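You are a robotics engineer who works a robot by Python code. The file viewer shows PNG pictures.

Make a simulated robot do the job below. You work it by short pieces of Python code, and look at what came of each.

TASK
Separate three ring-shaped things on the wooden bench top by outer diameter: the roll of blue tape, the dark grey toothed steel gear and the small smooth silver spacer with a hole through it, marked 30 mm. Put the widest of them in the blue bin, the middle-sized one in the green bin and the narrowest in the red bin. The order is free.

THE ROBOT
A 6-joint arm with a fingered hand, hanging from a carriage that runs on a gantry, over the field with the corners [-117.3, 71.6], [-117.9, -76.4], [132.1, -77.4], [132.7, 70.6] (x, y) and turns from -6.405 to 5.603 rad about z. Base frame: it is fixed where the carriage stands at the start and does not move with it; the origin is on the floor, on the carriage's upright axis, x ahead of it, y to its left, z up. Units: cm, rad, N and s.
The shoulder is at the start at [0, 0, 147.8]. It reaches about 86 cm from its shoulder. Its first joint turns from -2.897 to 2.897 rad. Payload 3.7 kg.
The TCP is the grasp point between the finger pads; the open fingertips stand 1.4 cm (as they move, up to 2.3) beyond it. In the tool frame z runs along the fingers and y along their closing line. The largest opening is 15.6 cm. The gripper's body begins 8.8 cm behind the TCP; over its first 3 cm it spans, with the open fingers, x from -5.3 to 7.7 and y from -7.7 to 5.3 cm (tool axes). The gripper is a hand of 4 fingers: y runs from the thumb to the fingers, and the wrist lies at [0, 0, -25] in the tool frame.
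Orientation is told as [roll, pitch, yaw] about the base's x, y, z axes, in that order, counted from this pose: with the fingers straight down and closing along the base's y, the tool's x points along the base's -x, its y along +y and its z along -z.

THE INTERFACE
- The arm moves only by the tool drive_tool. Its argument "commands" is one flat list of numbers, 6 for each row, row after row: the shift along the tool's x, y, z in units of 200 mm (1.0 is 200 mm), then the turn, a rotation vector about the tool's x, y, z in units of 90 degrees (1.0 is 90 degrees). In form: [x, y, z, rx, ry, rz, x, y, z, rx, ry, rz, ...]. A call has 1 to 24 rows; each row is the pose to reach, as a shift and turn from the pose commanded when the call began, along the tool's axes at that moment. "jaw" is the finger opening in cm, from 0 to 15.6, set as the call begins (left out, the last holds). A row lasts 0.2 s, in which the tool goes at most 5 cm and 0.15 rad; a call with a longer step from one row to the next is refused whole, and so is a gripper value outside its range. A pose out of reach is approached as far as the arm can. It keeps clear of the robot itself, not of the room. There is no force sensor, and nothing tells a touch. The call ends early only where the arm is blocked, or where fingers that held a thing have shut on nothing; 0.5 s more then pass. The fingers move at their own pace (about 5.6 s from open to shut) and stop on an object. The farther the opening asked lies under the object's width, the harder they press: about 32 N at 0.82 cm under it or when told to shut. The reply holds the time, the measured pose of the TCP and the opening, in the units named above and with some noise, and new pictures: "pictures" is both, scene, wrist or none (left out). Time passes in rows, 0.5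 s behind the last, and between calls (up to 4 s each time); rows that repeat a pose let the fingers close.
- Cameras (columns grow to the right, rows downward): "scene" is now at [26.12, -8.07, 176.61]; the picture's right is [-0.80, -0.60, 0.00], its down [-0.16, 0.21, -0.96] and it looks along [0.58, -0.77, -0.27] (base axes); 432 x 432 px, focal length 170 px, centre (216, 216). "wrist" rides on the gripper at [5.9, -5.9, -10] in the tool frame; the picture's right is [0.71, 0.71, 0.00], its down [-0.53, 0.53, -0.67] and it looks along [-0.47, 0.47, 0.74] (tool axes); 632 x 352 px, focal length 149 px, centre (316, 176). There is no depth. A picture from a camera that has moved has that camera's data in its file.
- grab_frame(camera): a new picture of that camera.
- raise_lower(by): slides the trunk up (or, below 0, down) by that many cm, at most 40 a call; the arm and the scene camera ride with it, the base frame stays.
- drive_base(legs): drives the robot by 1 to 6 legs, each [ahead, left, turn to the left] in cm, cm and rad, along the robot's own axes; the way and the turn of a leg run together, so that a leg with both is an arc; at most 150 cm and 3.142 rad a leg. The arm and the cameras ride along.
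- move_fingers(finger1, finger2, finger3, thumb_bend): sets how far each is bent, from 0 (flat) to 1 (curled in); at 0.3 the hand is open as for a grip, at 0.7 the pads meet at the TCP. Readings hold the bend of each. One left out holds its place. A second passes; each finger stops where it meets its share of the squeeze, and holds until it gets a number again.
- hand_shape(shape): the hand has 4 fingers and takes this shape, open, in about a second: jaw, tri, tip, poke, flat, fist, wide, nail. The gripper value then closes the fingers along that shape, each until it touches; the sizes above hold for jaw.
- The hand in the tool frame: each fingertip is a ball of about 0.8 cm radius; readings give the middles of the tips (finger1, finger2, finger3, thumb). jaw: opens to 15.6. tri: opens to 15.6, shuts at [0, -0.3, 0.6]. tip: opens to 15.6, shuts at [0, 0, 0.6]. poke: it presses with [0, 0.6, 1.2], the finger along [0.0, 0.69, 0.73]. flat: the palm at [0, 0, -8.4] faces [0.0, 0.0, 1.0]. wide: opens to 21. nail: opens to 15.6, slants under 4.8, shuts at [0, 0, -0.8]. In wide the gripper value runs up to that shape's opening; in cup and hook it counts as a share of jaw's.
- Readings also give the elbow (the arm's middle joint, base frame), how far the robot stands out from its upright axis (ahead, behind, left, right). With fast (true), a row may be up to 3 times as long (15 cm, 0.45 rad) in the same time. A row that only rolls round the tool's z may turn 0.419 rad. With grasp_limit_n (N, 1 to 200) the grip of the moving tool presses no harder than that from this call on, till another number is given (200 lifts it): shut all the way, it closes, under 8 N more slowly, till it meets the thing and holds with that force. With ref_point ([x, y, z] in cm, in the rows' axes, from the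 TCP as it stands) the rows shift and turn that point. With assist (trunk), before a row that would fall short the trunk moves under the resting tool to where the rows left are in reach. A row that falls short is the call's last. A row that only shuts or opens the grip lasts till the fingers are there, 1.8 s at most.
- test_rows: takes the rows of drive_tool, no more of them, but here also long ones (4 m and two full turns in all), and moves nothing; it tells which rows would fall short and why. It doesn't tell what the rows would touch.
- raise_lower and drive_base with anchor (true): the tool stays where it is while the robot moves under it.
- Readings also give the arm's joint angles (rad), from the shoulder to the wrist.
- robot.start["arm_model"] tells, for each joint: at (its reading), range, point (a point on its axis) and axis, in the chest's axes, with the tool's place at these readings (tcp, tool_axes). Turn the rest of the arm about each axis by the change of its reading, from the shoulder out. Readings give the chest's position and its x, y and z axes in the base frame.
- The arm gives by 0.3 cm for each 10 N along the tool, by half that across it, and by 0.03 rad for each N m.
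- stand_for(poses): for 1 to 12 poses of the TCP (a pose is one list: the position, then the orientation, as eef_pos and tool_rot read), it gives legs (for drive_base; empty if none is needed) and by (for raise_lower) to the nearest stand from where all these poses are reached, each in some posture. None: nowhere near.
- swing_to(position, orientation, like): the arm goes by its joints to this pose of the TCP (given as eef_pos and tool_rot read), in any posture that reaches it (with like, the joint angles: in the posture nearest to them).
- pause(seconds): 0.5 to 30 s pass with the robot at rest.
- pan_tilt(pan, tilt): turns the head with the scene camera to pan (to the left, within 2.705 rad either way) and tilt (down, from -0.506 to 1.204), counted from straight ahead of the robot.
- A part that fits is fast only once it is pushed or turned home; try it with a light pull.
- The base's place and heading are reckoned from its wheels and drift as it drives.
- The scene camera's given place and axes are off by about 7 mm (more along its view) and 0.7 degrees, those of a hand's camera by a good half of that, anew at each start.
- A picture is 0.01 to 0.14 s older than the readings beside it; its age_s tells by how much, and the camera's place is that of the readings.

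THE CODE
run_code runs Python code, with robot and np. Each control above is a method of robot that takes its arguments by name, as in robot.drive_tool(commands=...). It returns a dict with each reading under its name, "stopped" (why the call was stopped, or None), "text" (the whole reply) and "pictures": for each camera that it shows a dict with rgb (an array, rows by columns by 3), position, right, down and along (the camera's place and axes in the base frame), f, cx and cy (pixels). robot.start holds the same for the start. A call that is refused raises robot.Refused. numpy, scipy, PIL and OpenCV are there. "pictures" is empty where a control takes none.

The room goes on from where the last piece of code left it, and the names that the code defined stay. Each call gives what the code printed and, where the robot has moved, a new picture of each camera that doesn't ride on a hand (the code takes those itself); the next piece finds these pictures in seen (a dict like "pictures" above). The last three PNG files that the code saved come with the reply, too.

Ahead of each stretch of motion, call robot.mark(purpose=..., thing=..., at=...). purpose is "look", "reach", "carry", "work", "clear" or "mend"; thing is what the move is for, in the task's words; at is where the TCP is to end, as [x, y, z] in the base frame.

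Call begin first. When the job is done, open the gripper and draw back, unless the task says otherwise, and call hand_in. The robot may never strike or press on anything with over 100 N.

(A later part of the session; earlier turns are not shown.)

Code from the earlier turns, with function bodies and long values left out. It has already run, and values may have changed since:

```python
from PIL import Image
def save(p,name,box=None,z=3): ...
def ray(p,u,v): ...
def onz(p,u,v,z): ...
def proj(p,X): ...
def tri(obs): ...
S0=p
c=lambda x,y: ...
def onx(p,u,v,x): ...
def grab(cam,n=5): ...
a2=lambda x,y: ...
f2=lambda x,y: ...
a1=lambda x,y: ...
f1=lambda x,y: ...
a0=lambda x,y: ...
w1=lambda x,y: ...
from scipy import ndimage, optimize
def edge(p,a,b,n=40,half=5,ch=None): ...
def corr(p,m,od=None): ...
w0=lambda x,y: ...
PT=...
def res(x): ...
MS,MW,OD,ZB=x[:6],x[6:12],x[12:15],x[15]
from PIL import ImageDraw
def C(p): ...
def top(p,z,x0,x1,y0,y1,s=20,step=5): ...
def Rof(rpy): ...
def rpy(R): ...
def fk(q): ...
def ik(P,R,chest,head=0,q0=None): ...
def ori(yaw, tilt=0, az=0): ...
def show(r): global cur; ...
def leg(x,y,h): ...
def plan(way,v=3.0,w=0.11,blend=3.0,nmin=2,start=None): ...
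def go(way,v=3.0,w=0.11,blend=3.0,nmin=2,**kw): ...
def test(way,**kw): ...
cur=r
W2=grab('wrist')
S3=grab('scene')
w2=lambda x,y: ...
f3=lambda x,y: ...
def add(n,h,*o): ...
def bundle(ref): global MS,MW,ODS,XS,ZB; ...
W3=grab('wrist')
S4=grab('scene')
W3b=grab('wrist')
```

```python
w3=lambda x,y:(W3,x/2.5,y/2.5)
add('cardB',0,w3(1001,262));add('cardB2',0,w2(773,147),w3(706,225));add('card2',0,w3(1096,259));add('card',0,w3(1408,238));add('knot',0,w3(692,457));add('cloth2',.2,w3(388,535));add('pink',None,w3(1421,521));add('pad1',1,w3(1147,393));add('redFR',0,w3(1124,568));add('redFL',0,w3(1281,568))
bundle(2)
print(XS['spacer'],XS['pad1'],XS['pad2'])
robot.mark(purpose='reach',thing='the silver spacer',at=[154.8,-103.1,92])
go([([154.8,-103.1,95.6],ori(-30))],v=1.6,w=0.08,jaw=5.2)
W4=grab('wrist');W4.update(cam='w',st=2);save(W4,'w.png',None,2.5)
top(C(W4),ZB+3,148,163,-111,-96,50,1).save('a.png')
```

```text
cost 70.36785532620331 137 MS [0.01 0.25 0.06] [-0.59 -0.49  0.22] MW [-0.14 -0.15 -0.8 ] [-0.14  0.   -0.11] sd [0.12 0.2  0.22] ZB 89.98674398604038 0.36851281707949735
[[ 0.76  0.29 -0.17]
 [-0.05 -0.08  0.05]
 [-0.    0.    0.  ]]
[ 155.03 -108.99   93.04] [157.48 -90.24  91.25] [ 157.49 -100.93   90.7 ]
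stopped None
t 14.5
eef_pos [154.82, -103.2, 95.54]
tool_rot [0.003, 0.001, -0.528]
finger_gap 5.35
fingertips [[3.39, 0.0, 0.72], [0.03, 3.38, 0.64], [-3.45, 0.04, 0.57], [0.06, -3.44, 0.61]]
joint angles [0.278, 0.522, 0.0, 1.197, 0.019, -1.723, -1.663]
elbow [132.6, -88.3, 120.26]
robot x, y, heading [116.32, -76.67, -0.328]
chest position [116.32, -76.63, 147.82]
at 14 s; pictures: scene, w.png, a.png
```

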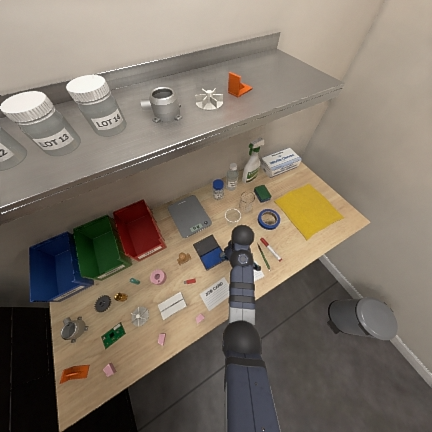

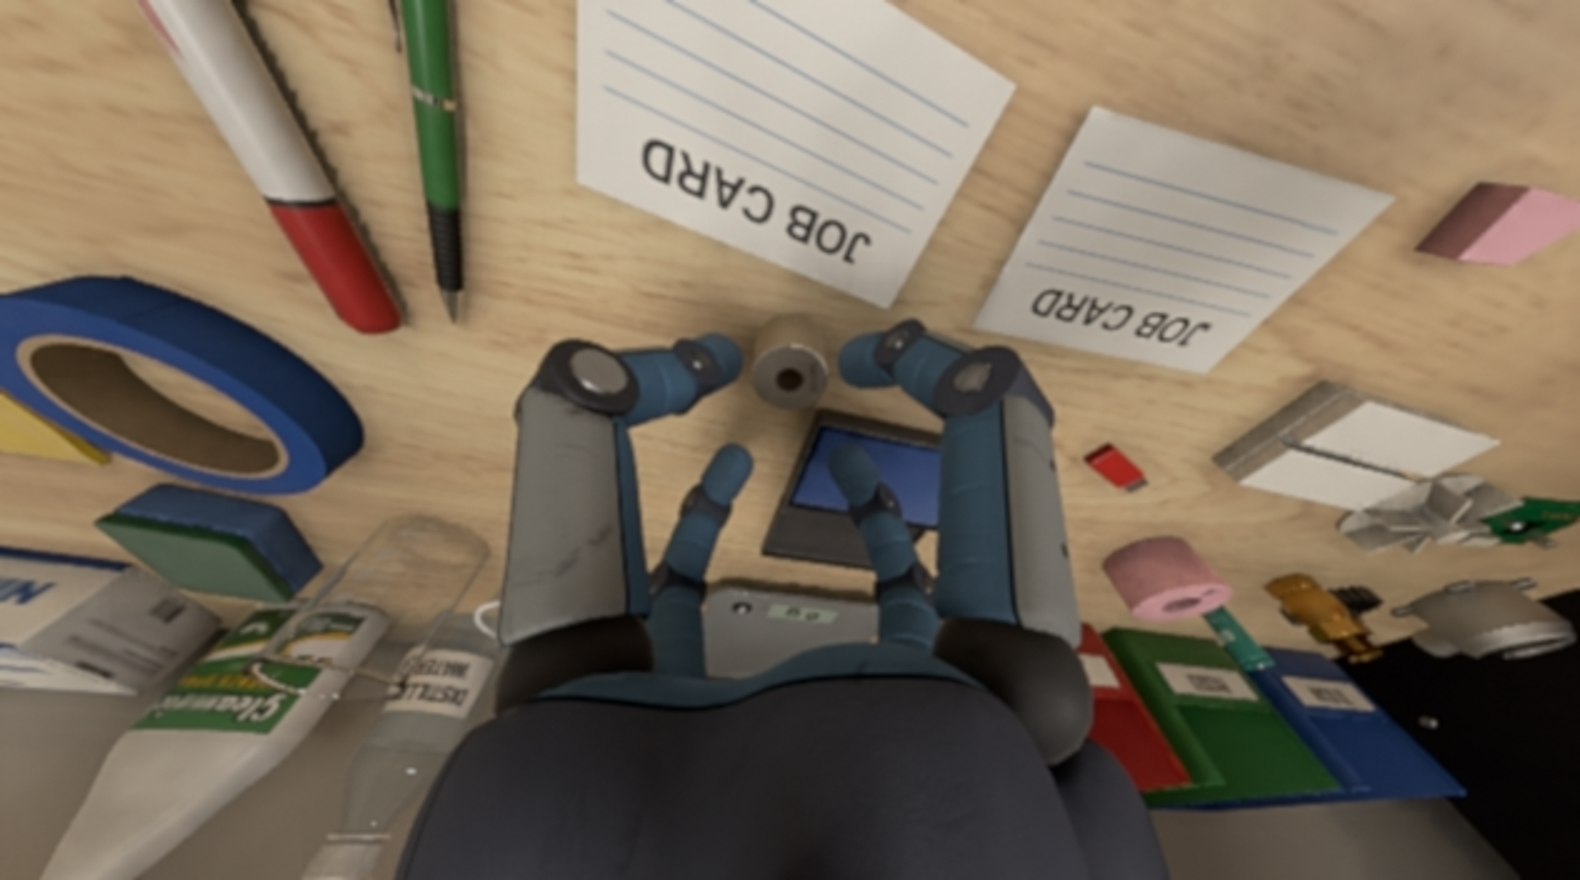

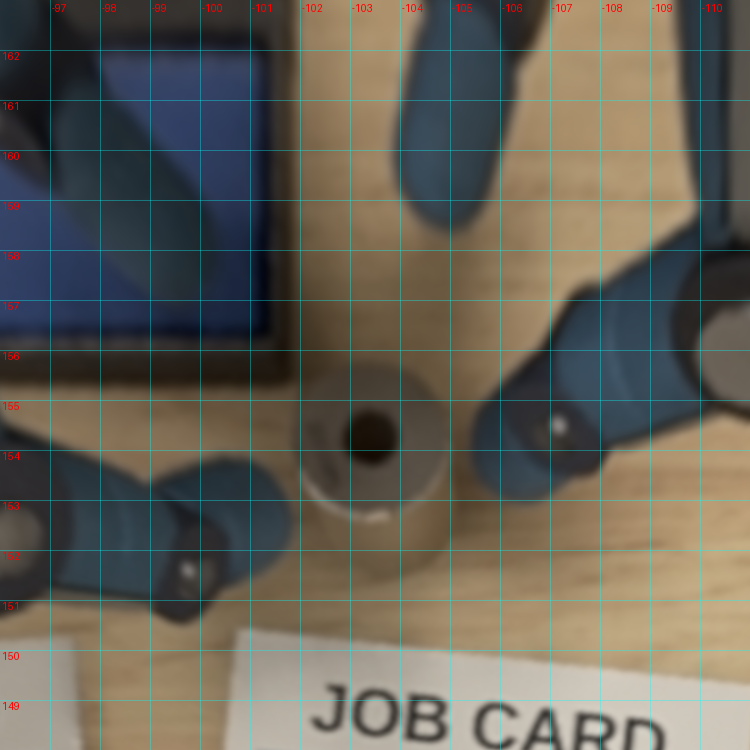

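```python
w4=lambda x,y:(W4,x/2.5,y/2.5)
add('cardB',0,w4(891,308));add('cardB2',0,w4(577,181));add('card2',0,w4(973,326));add('card',0,w4(1205,374));add('card3',0,w4(1095,106));add('card4',0,w4(1396,199));add('cardB3',0,w4(1017,87),w2(1024,158));add('pink',None,w4(1182,603));add('cloth2',.2,w4(112,464))
bundle(2)
def tips(r): return np.array(r['eef_pos'])+np.array(r['fingertips'])@Rof(r['tool_rot']).T
def overlay(p,r,name,box,z):
    im=Image.fromarray(np.asarray(p['rgb']).astype(np.uint8)).crop(box);im=im.resize((im.width*z,im.height*z),Image.BICUBIC);d=ImageDraw.Draw(im)
    for q,col in ((C(p),'yellow'),(p,'red')):
        for T in tips(r):
            u=(proj(q,T)-box[:2])*z;rad=0.8*q['f']/((T-q['position'])@q['along'])*z
            d.ellipse([u[0]-rad,u[1]-rad,u[0]+rad,u[1]+rad],outline=col)
    im.save(name)
overlay(W4,cur,'a.png',(260,110,370,210),10)
print(onz(C(W4),790/2.5,378/2.5,ZB+3),onz(W4,790/2.5,378/2.5,ZB+3))
```

```text
cost 76.8140716799943 155 MS [0.01 0.3  0.06] [-0.57 -0.52  0.19] MW [-0.19 -0.17 -0.68] [-0.03  0.07 -0.13] sd [0.11 0.19 0.2 ] ZB 89.83982724807854 0.3189766047394666
[[ 0.56  0.4  -0.17]
 [-0.08 -0.07  0.06]
 [ 0.    0.    0.  ]]
[ 154.2  -103.43   92.84] [ 154.47 -103.18   92.84]
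at 14 s; pictures: a.png
```

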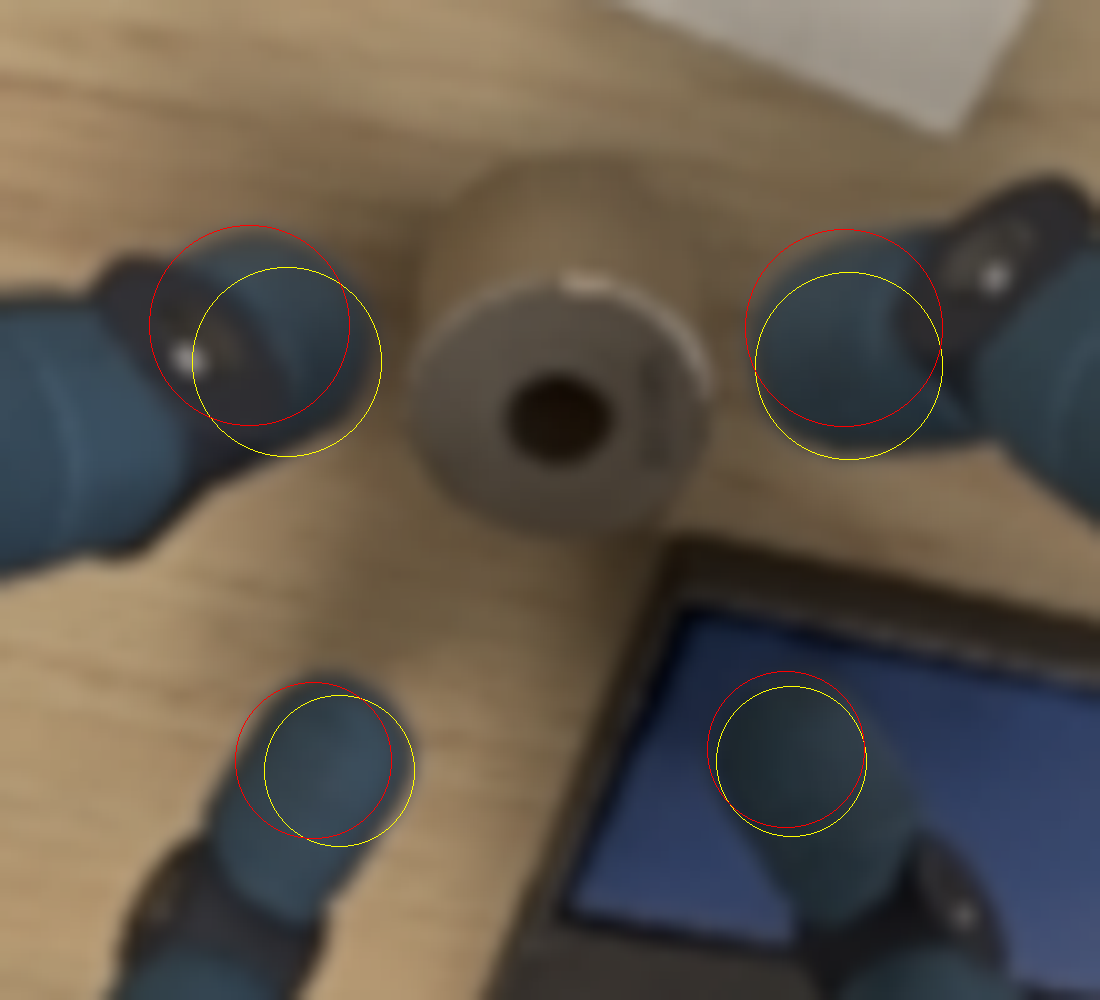

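```python
TIP4=tips(cur)
robot.mark(purpose='reach',thing='the silver spacer',at=[154.4,-103.3,92.0])
go([([154.4,-103.3,92.0],ori(-30))],v=1.5)
r=robot.drive_tool(commands=[0.]*6,jaw=0,grasp_limit_n=15);show(r);print(r['text'])
W5=grab('wrist');save(W5,'w.png',None,2.5)
```

```text
stopped None
t 15.7
eef_pos [154.4, -103.15, 92.07]
tool_rot [0.002, 0.004, -0.518]
finger_gap 5.35
fingertips [[3.39, 0.0, 0.72], [0.03, 3.38, 0.64], [-3.45, 0.04, 0.57], [0.06, -3.44, 0.61]]
joint angles [0.272, 0.52, 0.0, 1.07, 0.087, -1.595, -1.737]
elbow [132.74, -87.65, 120.37]
robot x, y, heading [116.31, -76.67, -0.328]
chest position [116.31, -76.63, 147.82]
stopped None
t 17.4
eef_pos [154.39, -103.15, 92.06]
tool_rot [0.002, 0.004, -0.52]
finger_gap 3.01
fingertips [[2.12, -0.01, 0.62], [-0.03, 2.01, 0.65], [-2.11, 0.0, 0.61], [-0.01, -2.12, 0.51]]
joint angles [0.272, 0.52, 0.0, 1.072, 0.086, -1.595, -1.733]
elbow [132.74, -87.71, 120.27]
robot x, y, heading [116.31, -76.67, -0.328]
chest position [116.31, -76.63, 147.82]
t: 17.4
eef_pos: [154.39, -103.15, 92.06]
tool_rot: [0.002, 0.004, -0.52]
finger_gap: 3.01
shape: jaw
bend: [0.64, 0.64, 0.64, 0.62]
fingertips: [[2.12, -0.01, 0.62], [-0.03, 2.01, 0.65], [-2.11, 0.0, 0.61], [-0.01, -2.12, 0.51]]
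joint angles: [0.272, 0.52, 0.0, 1.072, 0.086, -1.595, -1.733]
elbow: [132.74, -87.71, 120.27]
joints allow a turn about the tool's z of: [5.061, -1.745]
trunk travel left (down, up): [-54.5, 13.4]
robot x, y, heading: [116.31, -76.67, -0.328]
stands out: [51.0, 9.4, 9.4, 20.0]
chest position: [116.31, -76.63, 147.82]
chest axes: [[0.9484, -0.3171, 0.0], [0.3171, 0.9484, 0.0], [0.0, 0.0, 1.0]]
head pan, tilt: [-0.201, 1.051]
at 17 s; pictures: scene, w.png
```

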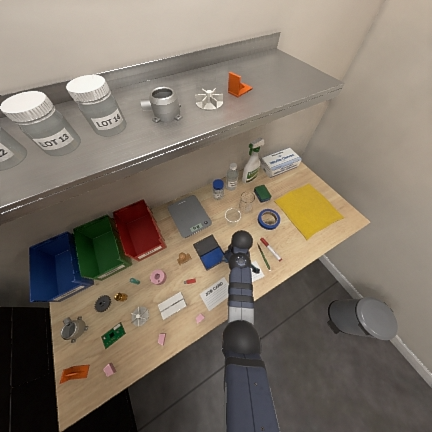

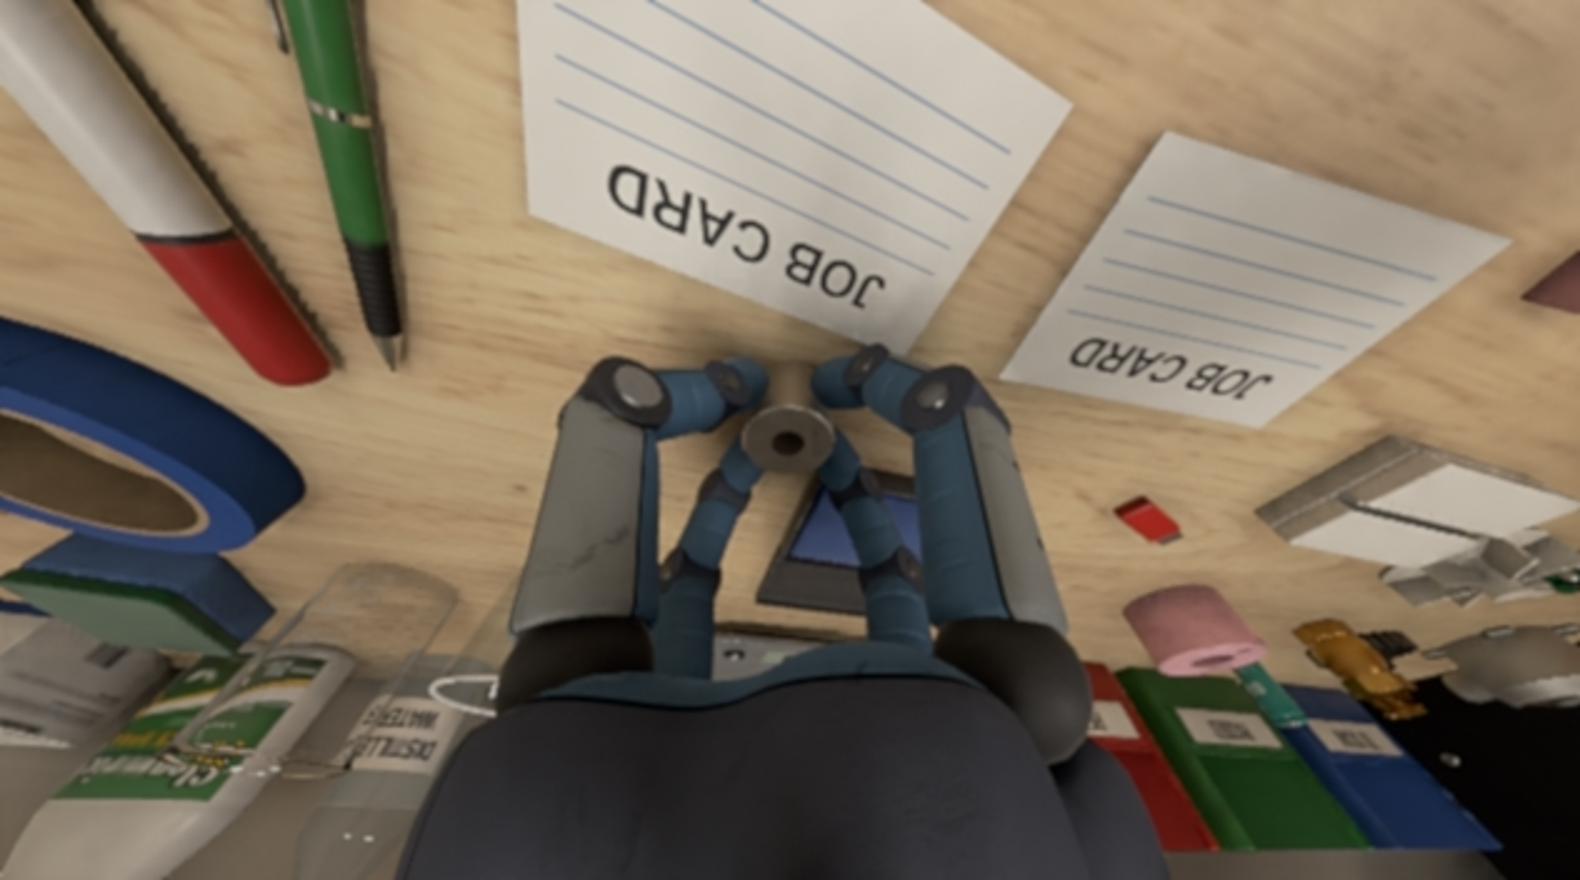

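```python
W5.update(cam='w',st=2)
way=[([154.6,-102.8,100.5],ori(-30)),([163,-88,105],ori(-38)),([171,-71,105],ori(-45))]
test(way)
print('brackets',[onx(corr(S0,MS,ODS[0]),*c(*q),203.5) for q in [(270,258),(284,258),(692,180),(704,178)]])
robot.mark(purpose='carry',thing='the silver spacer to the red bin',at=[186,-71,92.5])
go(way)
W6=grab('wrist');W6.update(cam='w',st=2);save(W6,'w.png',None,2.5)
S5=grab('scene');S5.update(cam='s',st=2);save(S5,'a.png',None,3)
save(S0,'b.png',(70,185,200,230),10)
```

```text
17 every row is in reach
fingertips at the last pose, as now bent (base frame): [[169.5, -69.5, 104.4], [172.4, -69.5, 104.4], [172.4, -72.4, 104.4], [169.4, -72.5, 104.5]]
brackets [array([203.5 , -57.04, 127.69]), array([203.5 , -58.82, 127.21]), array([ 203.5 , -133.29,  124.35]), array([ 203.5 , -136.31,  124.17])]
stopped None
t 21.3
eef_pos [171.0, -71.01, 104.87]
tool_rot [-0.005, -0.002, -0.788]
finger_gap 2.96
fingertips [[2.12, -0.01, 0.62], [0.09, 1.9, 0.53], [-2.11, 0.0, 0.61], [-0.02, -2.17, 0.58]]
joint angles [-0.424, 0.88, 0.0, 0.86, -0.024, -1.744, -0.658]
elbow [144.52, -73.84, 128.73]
robot x, y, heading [116.31, -76.67, -0.328]
chest position [116.31, -76.63, 147.82]
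at 21 s; pictures: scene, w.png, a.png, b.png
```

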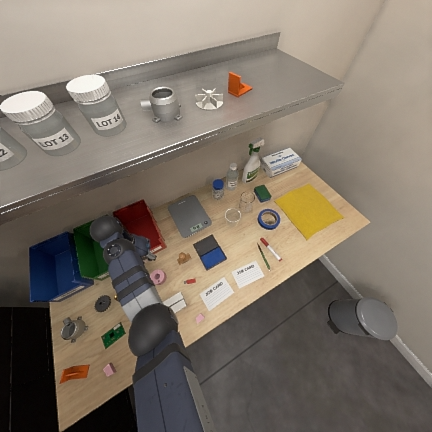

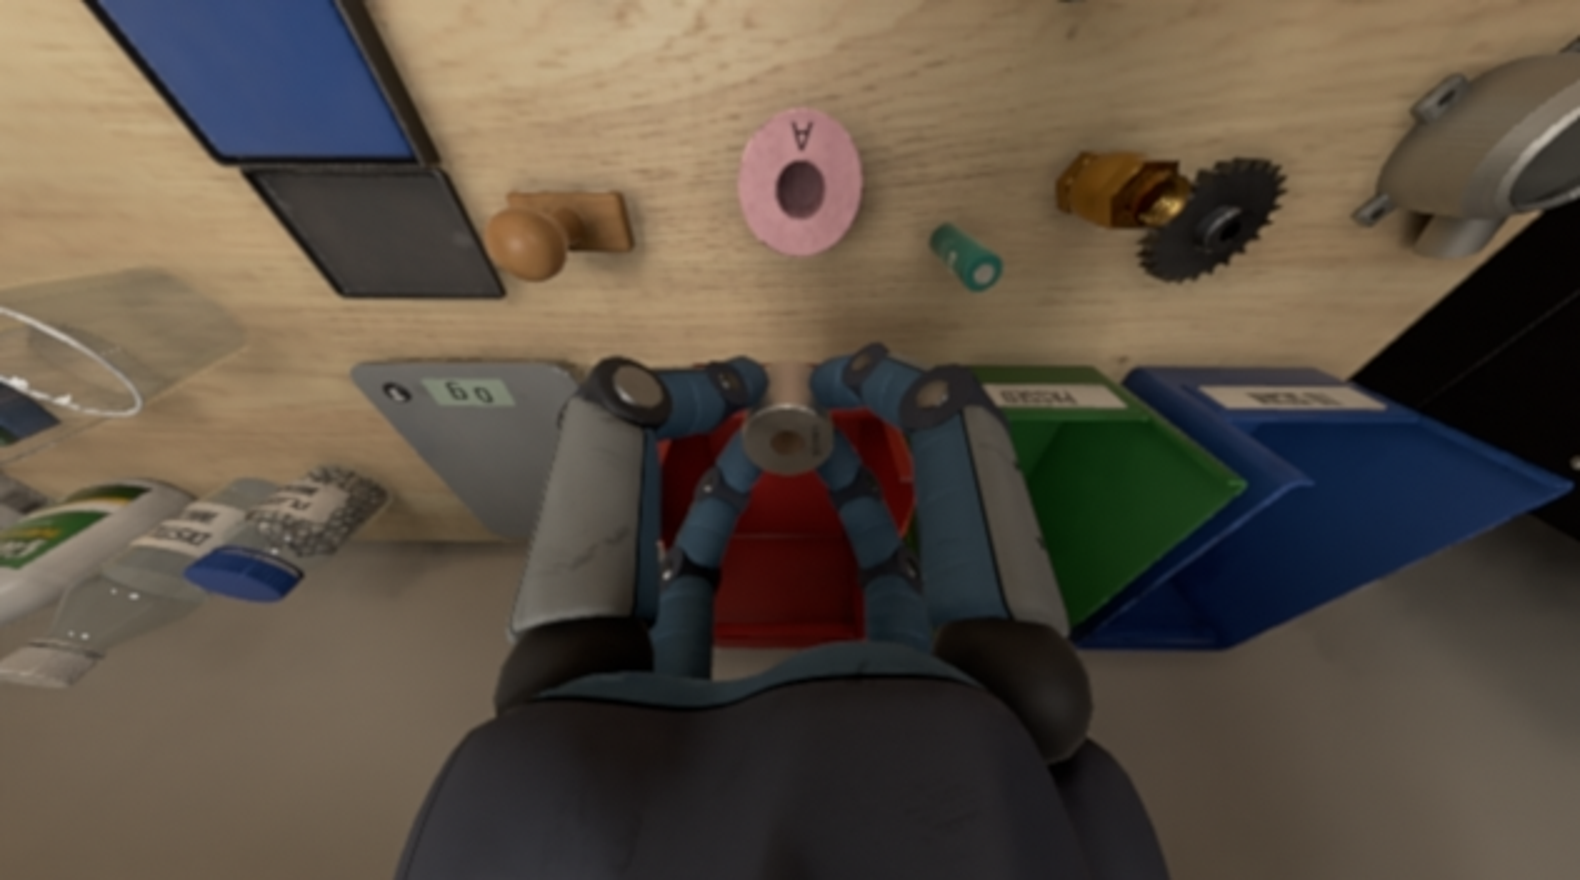

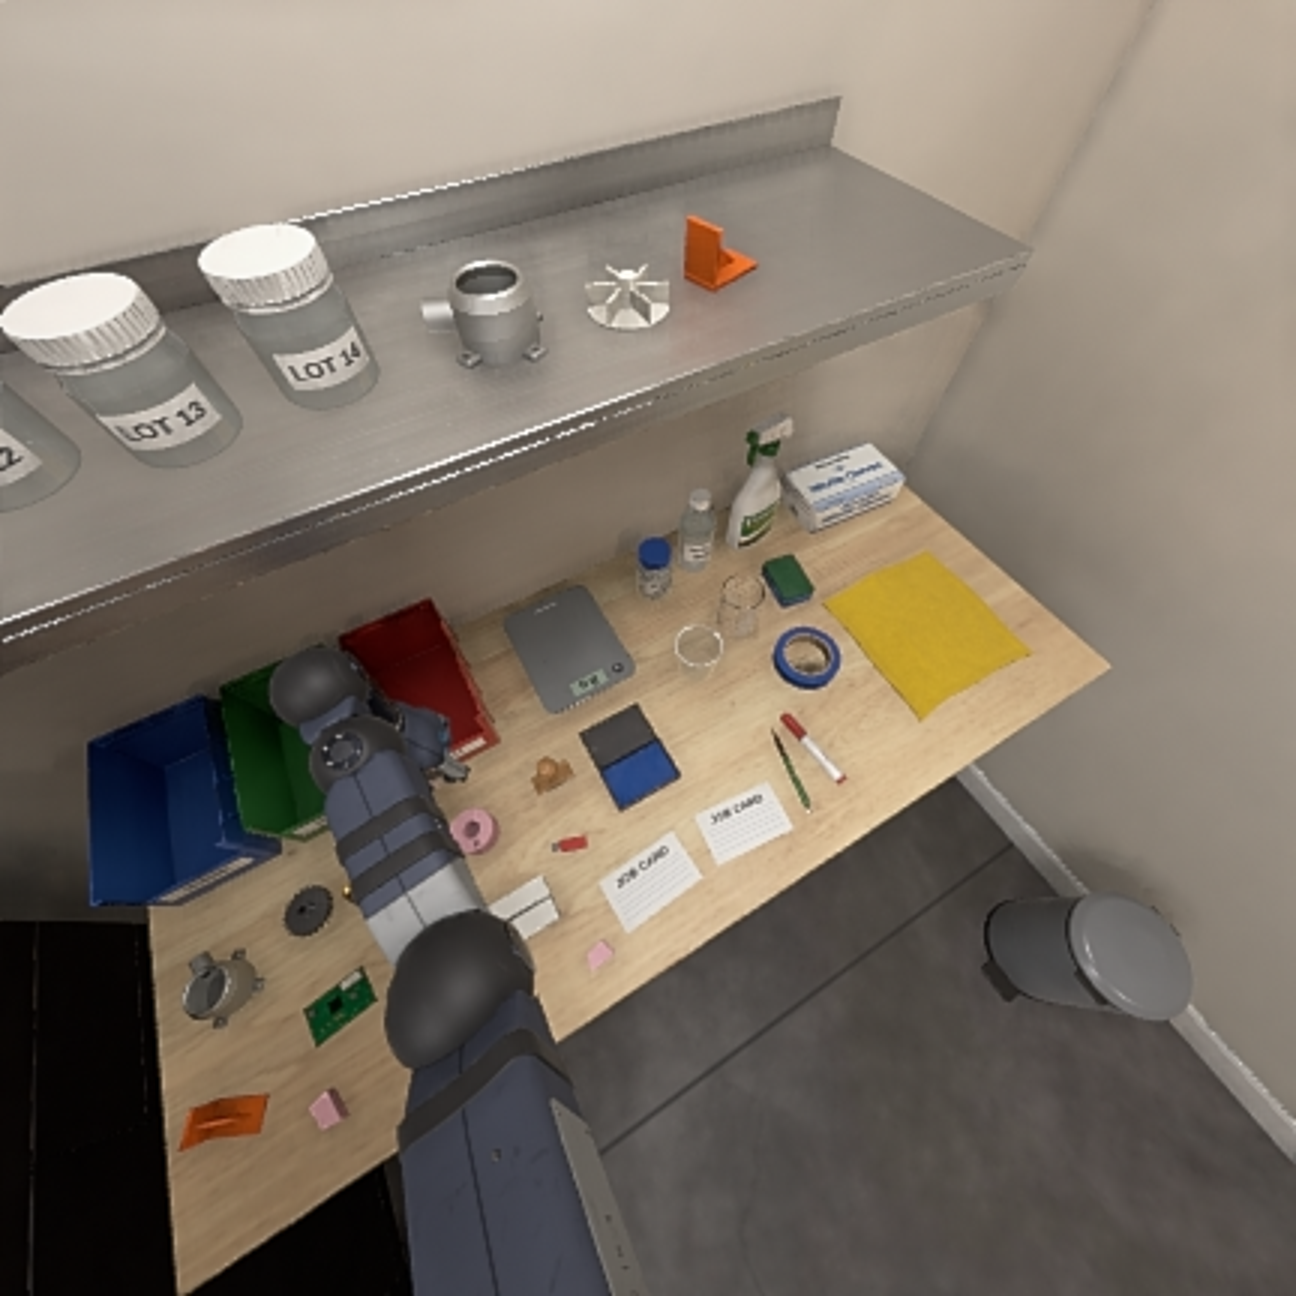

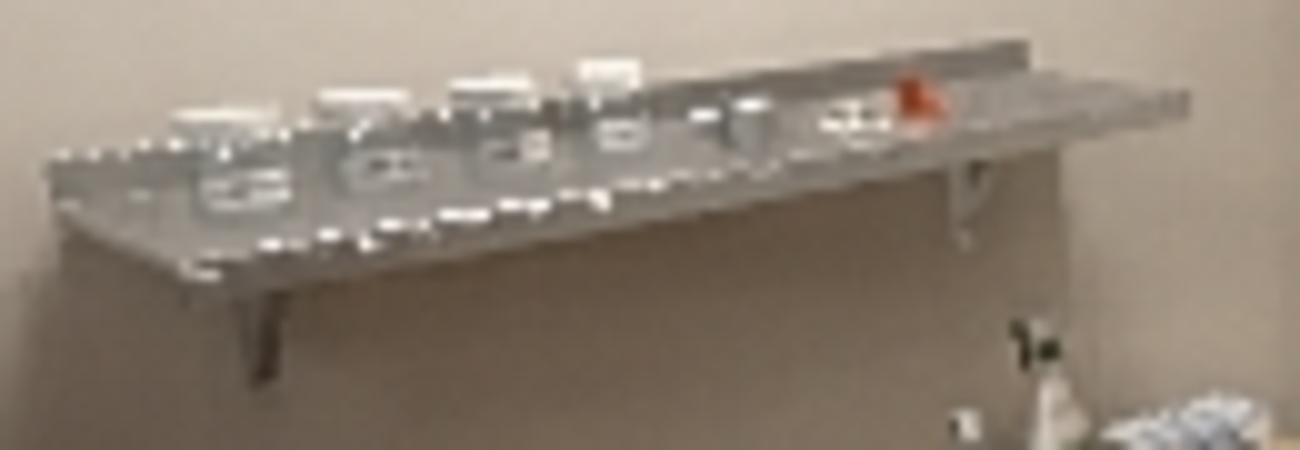

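```python
w5=lambda x,y:(W5,x/2.5,y/2.5);w6=lambda x,y:(W6,x/2.5,y/2.5)
add('cardB2',0,w5(529,212));add('card2',0,w5(999,377));add('card',0,w5(1259,429));add('card3',0,w5(1167,130));add('card4',0,w5(1513,240));add('cardB3',0,w5(1074,106));add('pink',None,w5(1214,660),w6(800,189));add('knot',0,w5(519,488))
add('teal',None,w6(983,272));add('gear',None,w6(1225,228))
add('blueFLtop',None,w6(1576,485),a2(62,447),f3(89,906));add('blueFRtop',None,w6(1297,485),a2(297,405));add('greenFLtop',None,w6(1247,484),a2(335,400));add('blueFR',0,w6(1138,368),a2(362,485),f3(283,852));add('blueFL',0,w6(1316,368))
add('blueBLtop',None,w6(1228,649),a2(102,177),f3(87,745))
FIX=[(W4,260+u/10,110+v/10,T) for (u,v),T in zip([(850,335),(787,748),(332,752),(268,335)],TIP4)]
print([proj(W4,T)-[u,v] for _,u,v,T in FIX])
def bundle(ref):
    global MS,MW,ZB,XS,ODS
    names=list(PT);X0=np.array([tri(PT[n][1])[0] for n in names])
    pics={id(o[0]):o[0] for n in names for o in PT[n][1]};sts=sorted({q['st'] for q in pics.values()});k0=13+3*len(sts)
    def res(x):
        ms,mw,zb=x[:6],x[6:12],x[12];od=dict(zip(sts,x[13:k0].reshape(-1,3)));X=x[k0:].reshape(-1,3);out=[]
        Cc={}
        for i,q in pics.items():
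            o=od[q['st']];cen=np.array([0,0]) if q['st']==0 else np.array([120,-75])
            Cc[i]=corr(q,ms if q['cam']=='s' else mw,[o[0]+o[2]*cen[1],o[1]-o[2]*cen[0],o[2]])
        for n,P in zip(names,X):
            h,ob=PT[n]
            for q,u,v in ob: out+=list((proj(Cc[id(q)],P)-[u,v])/(0.5 if q['cam']=='s' else 0.5+0.25*((u-316)**2+(v-176)**2)/149**2))
            if h is not None: out.append((P[2]-zb-h)/(0.05 if h==0 else .3))
        for q,u,v,T in FIX: out+=list((proj(Cc[id(q)],T)-[u,v])/0.8)
        out+=list(ms/[.5,.5,.8,.01,.01,.01])+list(mw/[.25,.25,.4,.006,.006,.006])
        for s_ in sts: out+=list(od[s_]/([.001,.001,.00001] if s_==ref else [1.5,1.5,.015] if s_==0 else [.4,.4,.006]))
        return np.array(out)
    sol=optimize.least_squares(res,np.r_[np.zeros(12),90,np.zeros(3*len(sts)),X0.ravel()],loss='soft_l1',f_scale=2);x=sol.x
    sd=np.sqrt(np.diag(np.linalg.inv(sol.jac.T@sol.jac)))
    MS,MW,ZB=x[:6],x[6:12],x[12];XS=dict(zip(names,x[k0:].reshape(-1,3)));ODS=x[13:k0].reshape(-1,3)
    print('cost',sol.cost,len(sol.fun)-len(x),'MS',x[:3],x[3:6]*57.3,'MW',x[6:9],x[9:12]*57.3,'sd',sd[6:9],'ZB',ZB,sd[12]);print(ODS*[1,1,57.3])
bundle(2)
for n in ('tape','gear','teal','redFR','redFL','greenFR','greenFLtop','blueFL','blueFR','blueFLtop','blueFRtop','blueBLtop'):print(n,XS[n])
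robot.mark(purpose='carry',thing='the silver spacer to the red bin',at=[186.6,-71,92.5])
r=robot.drive_base(legs=[leg(131.9,-76.9,-0.328)]);show(r)
W7=grab('wrist');W7.update(cam='w',st=3);save(W7,'w.png',None,2.5)
top(C(W6),ZB+0.8,158,178,-60,-36,45,1).save('a.png')
```

```text
[array([-0.59, -0.72]), array([-0.08,  0.15]), array([-1.85,  0.86]), array([-1.86, -0.99])]
cost 94.34808566632722 199 MS [-0.02  0.3   0.06] [-0.56 -0.48  0.2 ] MW [-0.13  0.06 -0.8 ] [ 0.08  0.06 -0.14] sd [0.05 0.05 0.1 ] ZB 90.2076056103723 0.11902725432873194
[[ 0.86 -0.05 -0.1 ]
 [-0.1  -0.15  0.12]
 [ 0.    0.    0.  ]]
tape [ 164.01 -130.15   93.03]
gear [167.09 -46.63  91.65]
teal [168.17 -61.63  96.21]
redFR [177.21 -78.41  90.2 ]
redFL [176.84 -64.93  90.23]
greenFR [177.53 -61.46  90.22]
greenFLtop [176.72 -47.33 102.45]
blueFL [176.95 -30.81  90.22]
blueFR [177.03 -44.44  90.21]
blueFLtop [176.84 -30.1  102.44]
blueFRtop [176.62 -45.01 102.63]
blueBLtop [199.51 -30.35 102.37]
stopped None
t 22.8
eef_pos [186.33, -71.01, 104.76]
tool_rot [-0.006, 0.001, -0.786]
finger_gap 2.96
fingertips [[2.12, -0.01, 0.62], [0.09, 1.9, 0.53], [-2.11, 0.0, 0.61], [-0.02, -2.17, 0.58]]
joint angles [-0.424, 0.878, 0.0, 0.862, -0.019, -1.745, -0.663]
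elbow [159.84, -74.01, 128.82]
robot x, y, heading [131.38, -76.86, -0.325]
chest position [131.53, -76.79, 147.88]
at 23 s; pictures: scene, w.png, a.png
```

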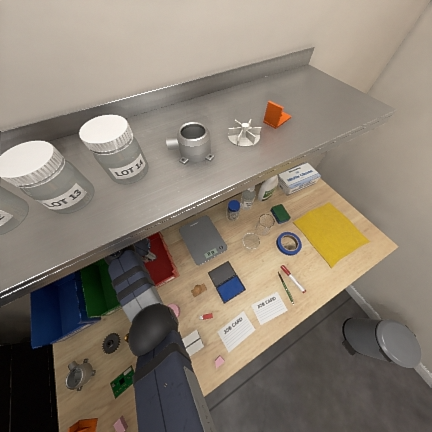

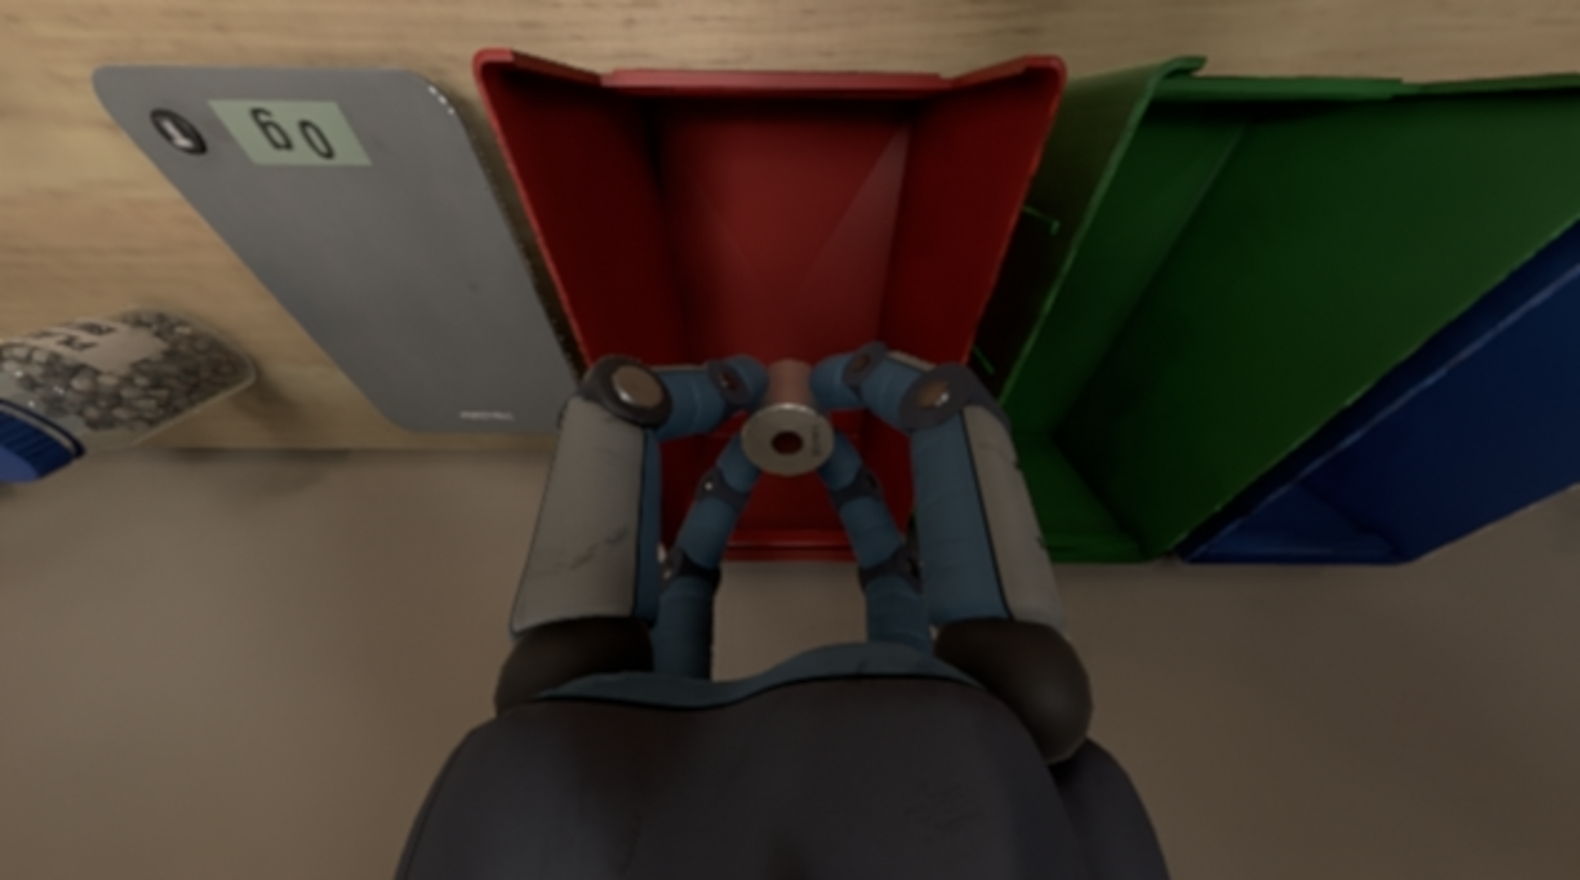

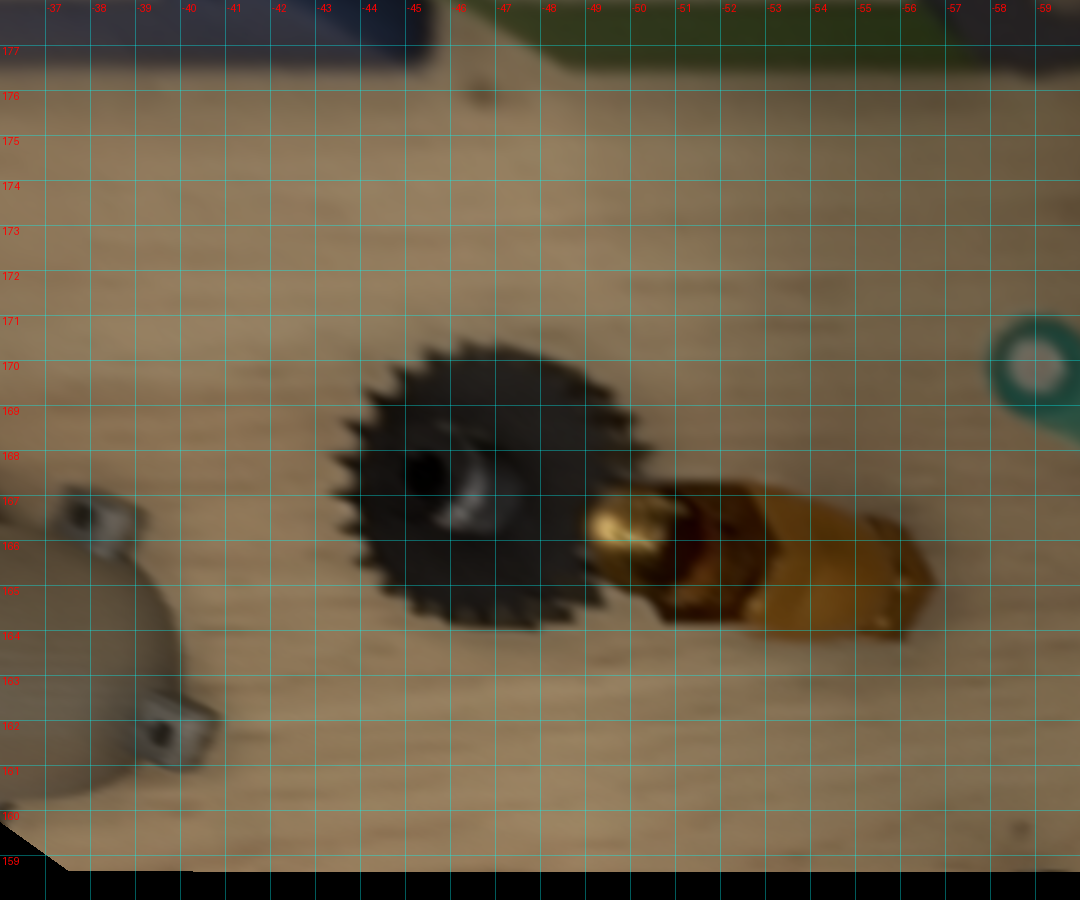

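```python
q=C(W7)
print([onz(q,u/2.5,v/2.5,102.4) for u,v in [(484,70),(1057,75),(592,355),(963,355)]])
r=robot.raise_lower(by=-9.5);show(r)
W8=grab('wrist');W8.update(cam='w',st=3);save(W8,'w.png',None,2.5)
```

```text
[array([176.63, -78.95, 102.4 ]), array([176.68, -64.56, 102.4 ]), array([184.58, -79.04, 102.4 ]), array([184.51, -64.48, 102.4 ])]
stopped None
t 24.6
eef_pos [186.41, -70.86, 95.58]
tool_rot [-0.005, -0.001, -0.786]
finger_gap 2.96
fingertips [[2.12, -0.01, 0.62], [0.09, 1.9, 0.53], [-2.07, -0.04, 0.56], [-0.03, -2.23, 0.64]]
joint angles [-0.424, 0.876, 0.0, 0.867, -0.019, -1.747, -0.663]
elbow [159.86, -73.9, 119.43]
robot x, y, heading [131.41, -76.88, -0.323]
chest position [131.61, -76.82, 138.48]
at 25 s; pictures: scene, w.png
```

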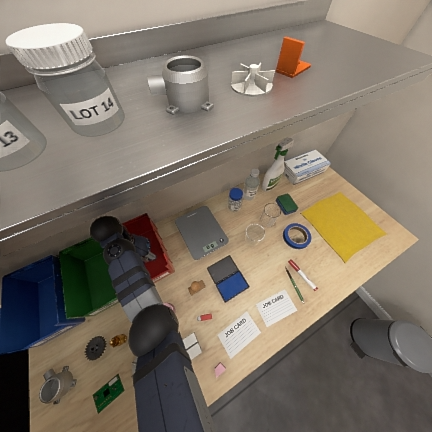

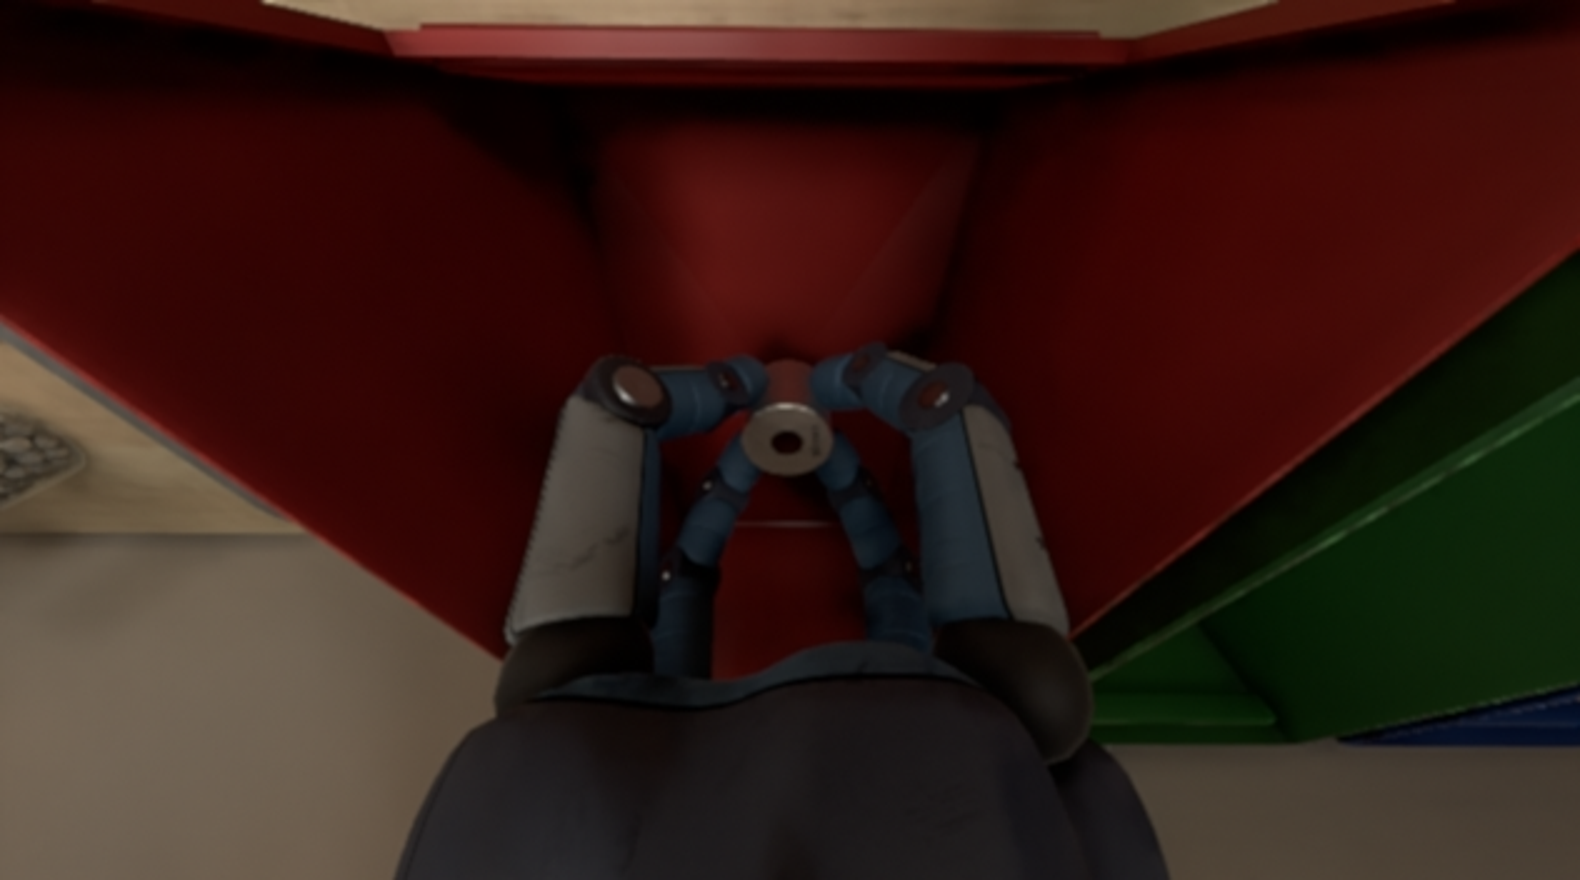

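```python
robot.mark(purpose='carry',thing='the silver spacer to the red bin',at=[186.3,-71.7,92.4])
go([([186.3,-71.7,94.2],ori(-45)),([186.3,-71.7,92.4],ori(-45))],v=1.0,blend=1)
W9=grab('wrist');save(W9,'w.png',None,2.5)
```

```text
stopped None
t 26.1
eef_pos [186.27, -71.82, 92.35]
tool_rot [0.0, 0.004, -0.787]
finger_gap 3.02
fingertips [[2.01, -0.11, 0.66], [0.09, 1.9, 0.53], [-2.07, -0.04, 0.56], [0.04, -2.22, 0.56]]
joint angles [-0.417, 0.869, 0.0, 0.77, 0.059, -1.639, -0.747]
elbow [159.89, -74.07, 119.11]
robot x, y, heading [131.4, -76.88, -0.323]
chest position [131.62, -76.83, 138.49]
at 26 s; pictures: scene, w.png
```

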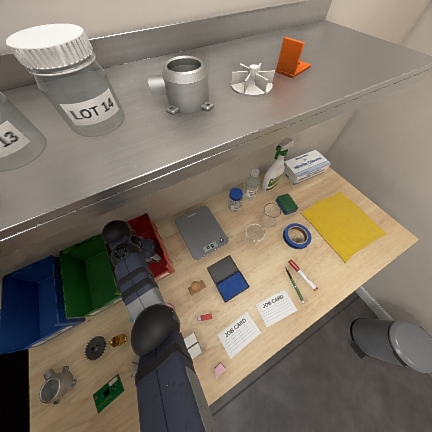

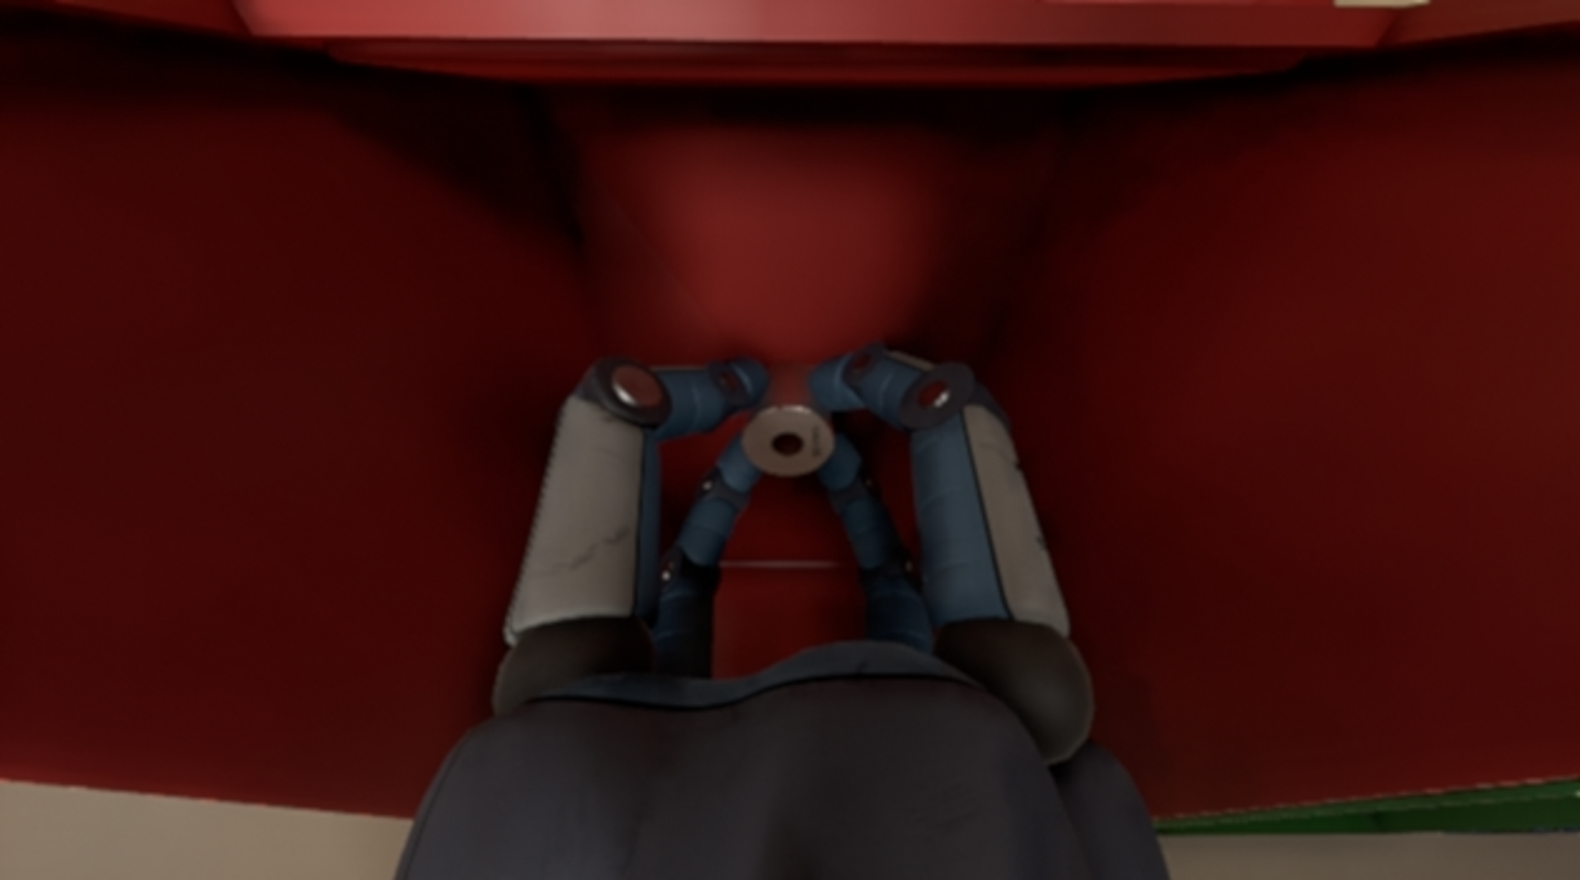

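```python
S6=grab('scene');S6.update(cam='s',st=3)
save(S6,'a.png',(220,175,330,285),10)
def circ(obs,x0):
    def f(x):
        out=[]
        for p_,u,v in obs:
            q=C(p_);P=onz(q,u,v,x[2]);out.append((np.linalg.norm(P[:2]-x[:2])-x[3])/np.linalg.norm(P-q['position'])*150)
        return out
    s_=optimize.least_squares(f,x0);return s_.x,np.round(s_.fun,1)
print('tape core inner top',circ([w2(318,190),w2(340,163),w2(400,185),w2(450,232),w2(470,280),w2(445,302),w2(390,282),w2(340,235),
  w3(356,460),w3(385,445),w3(440,456),w3(485,481),w3(480,525),w3(420,512),w3(375,486),w4(30,355),w4(70,341),w4(160,369),w4(240,415),w4(277,462),w4(240,474),w4(150,445),w4(70,398)],[164,-130,93,3.8]))
print('cup',circ([w1(115,205),w1(145,189),w1(230,219),w1(300,280),w1(319,320),w1(285,337),w1(200,305),w1(140,250),w2(630,436),w2(670,451),w2(682,473),w2(665,495),w2(635,497),w3(720,602),w3(760,610),w3(772,625),w3(755,642),f3(676,646),f3(698,626),f3(721,646),f3(700,668)],[172,-113,100,4]))
print('beaker',circ([w2(394,468),w2(410,447),w2(440,446),f3(720,593),f3(741,575),f3(763,592),f3(742,610),a1(345,395),a1(400,344),a1(446,385),a1(390,440)],[177,-125,100,3.5]))
```

```text
tape core inner top (array([ 164.25, -130.82,   92.44,    3.65]), array([ 0.6,  0.7, -1. , -1.1,  0.8,  1. , -0.7, -0.8,  0.7,  0.2, -0.4,
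        0. ,  0.9, -1.2, -0.8,  1.2,  1.3, -0.3, -1.3,  0.3,  1.1, -0.8,
       -0.7]))
cup (array([ 172.83, -113.53,   97.13,    3.67]), array([ 0.6, -0.1, -0.9, -1.3, -0.1,  0.3,  0.8, -0.1, -0.4,  1. ,  0.4,
       -0.3, -0.6, -0.2,  1. , -0.3, -0.3,  0.3, -0.1, -0.4,  1. ]))
beaker (array([ 176.61, -124.37,   99.85,    3.63]), array([ 0.5, -0.1,  0.3,  0.6, -0.4, -0.7,  0.2, -0.4, -0.1, -0.4, -0.7]))
at 26 s; pictures: a.png
```

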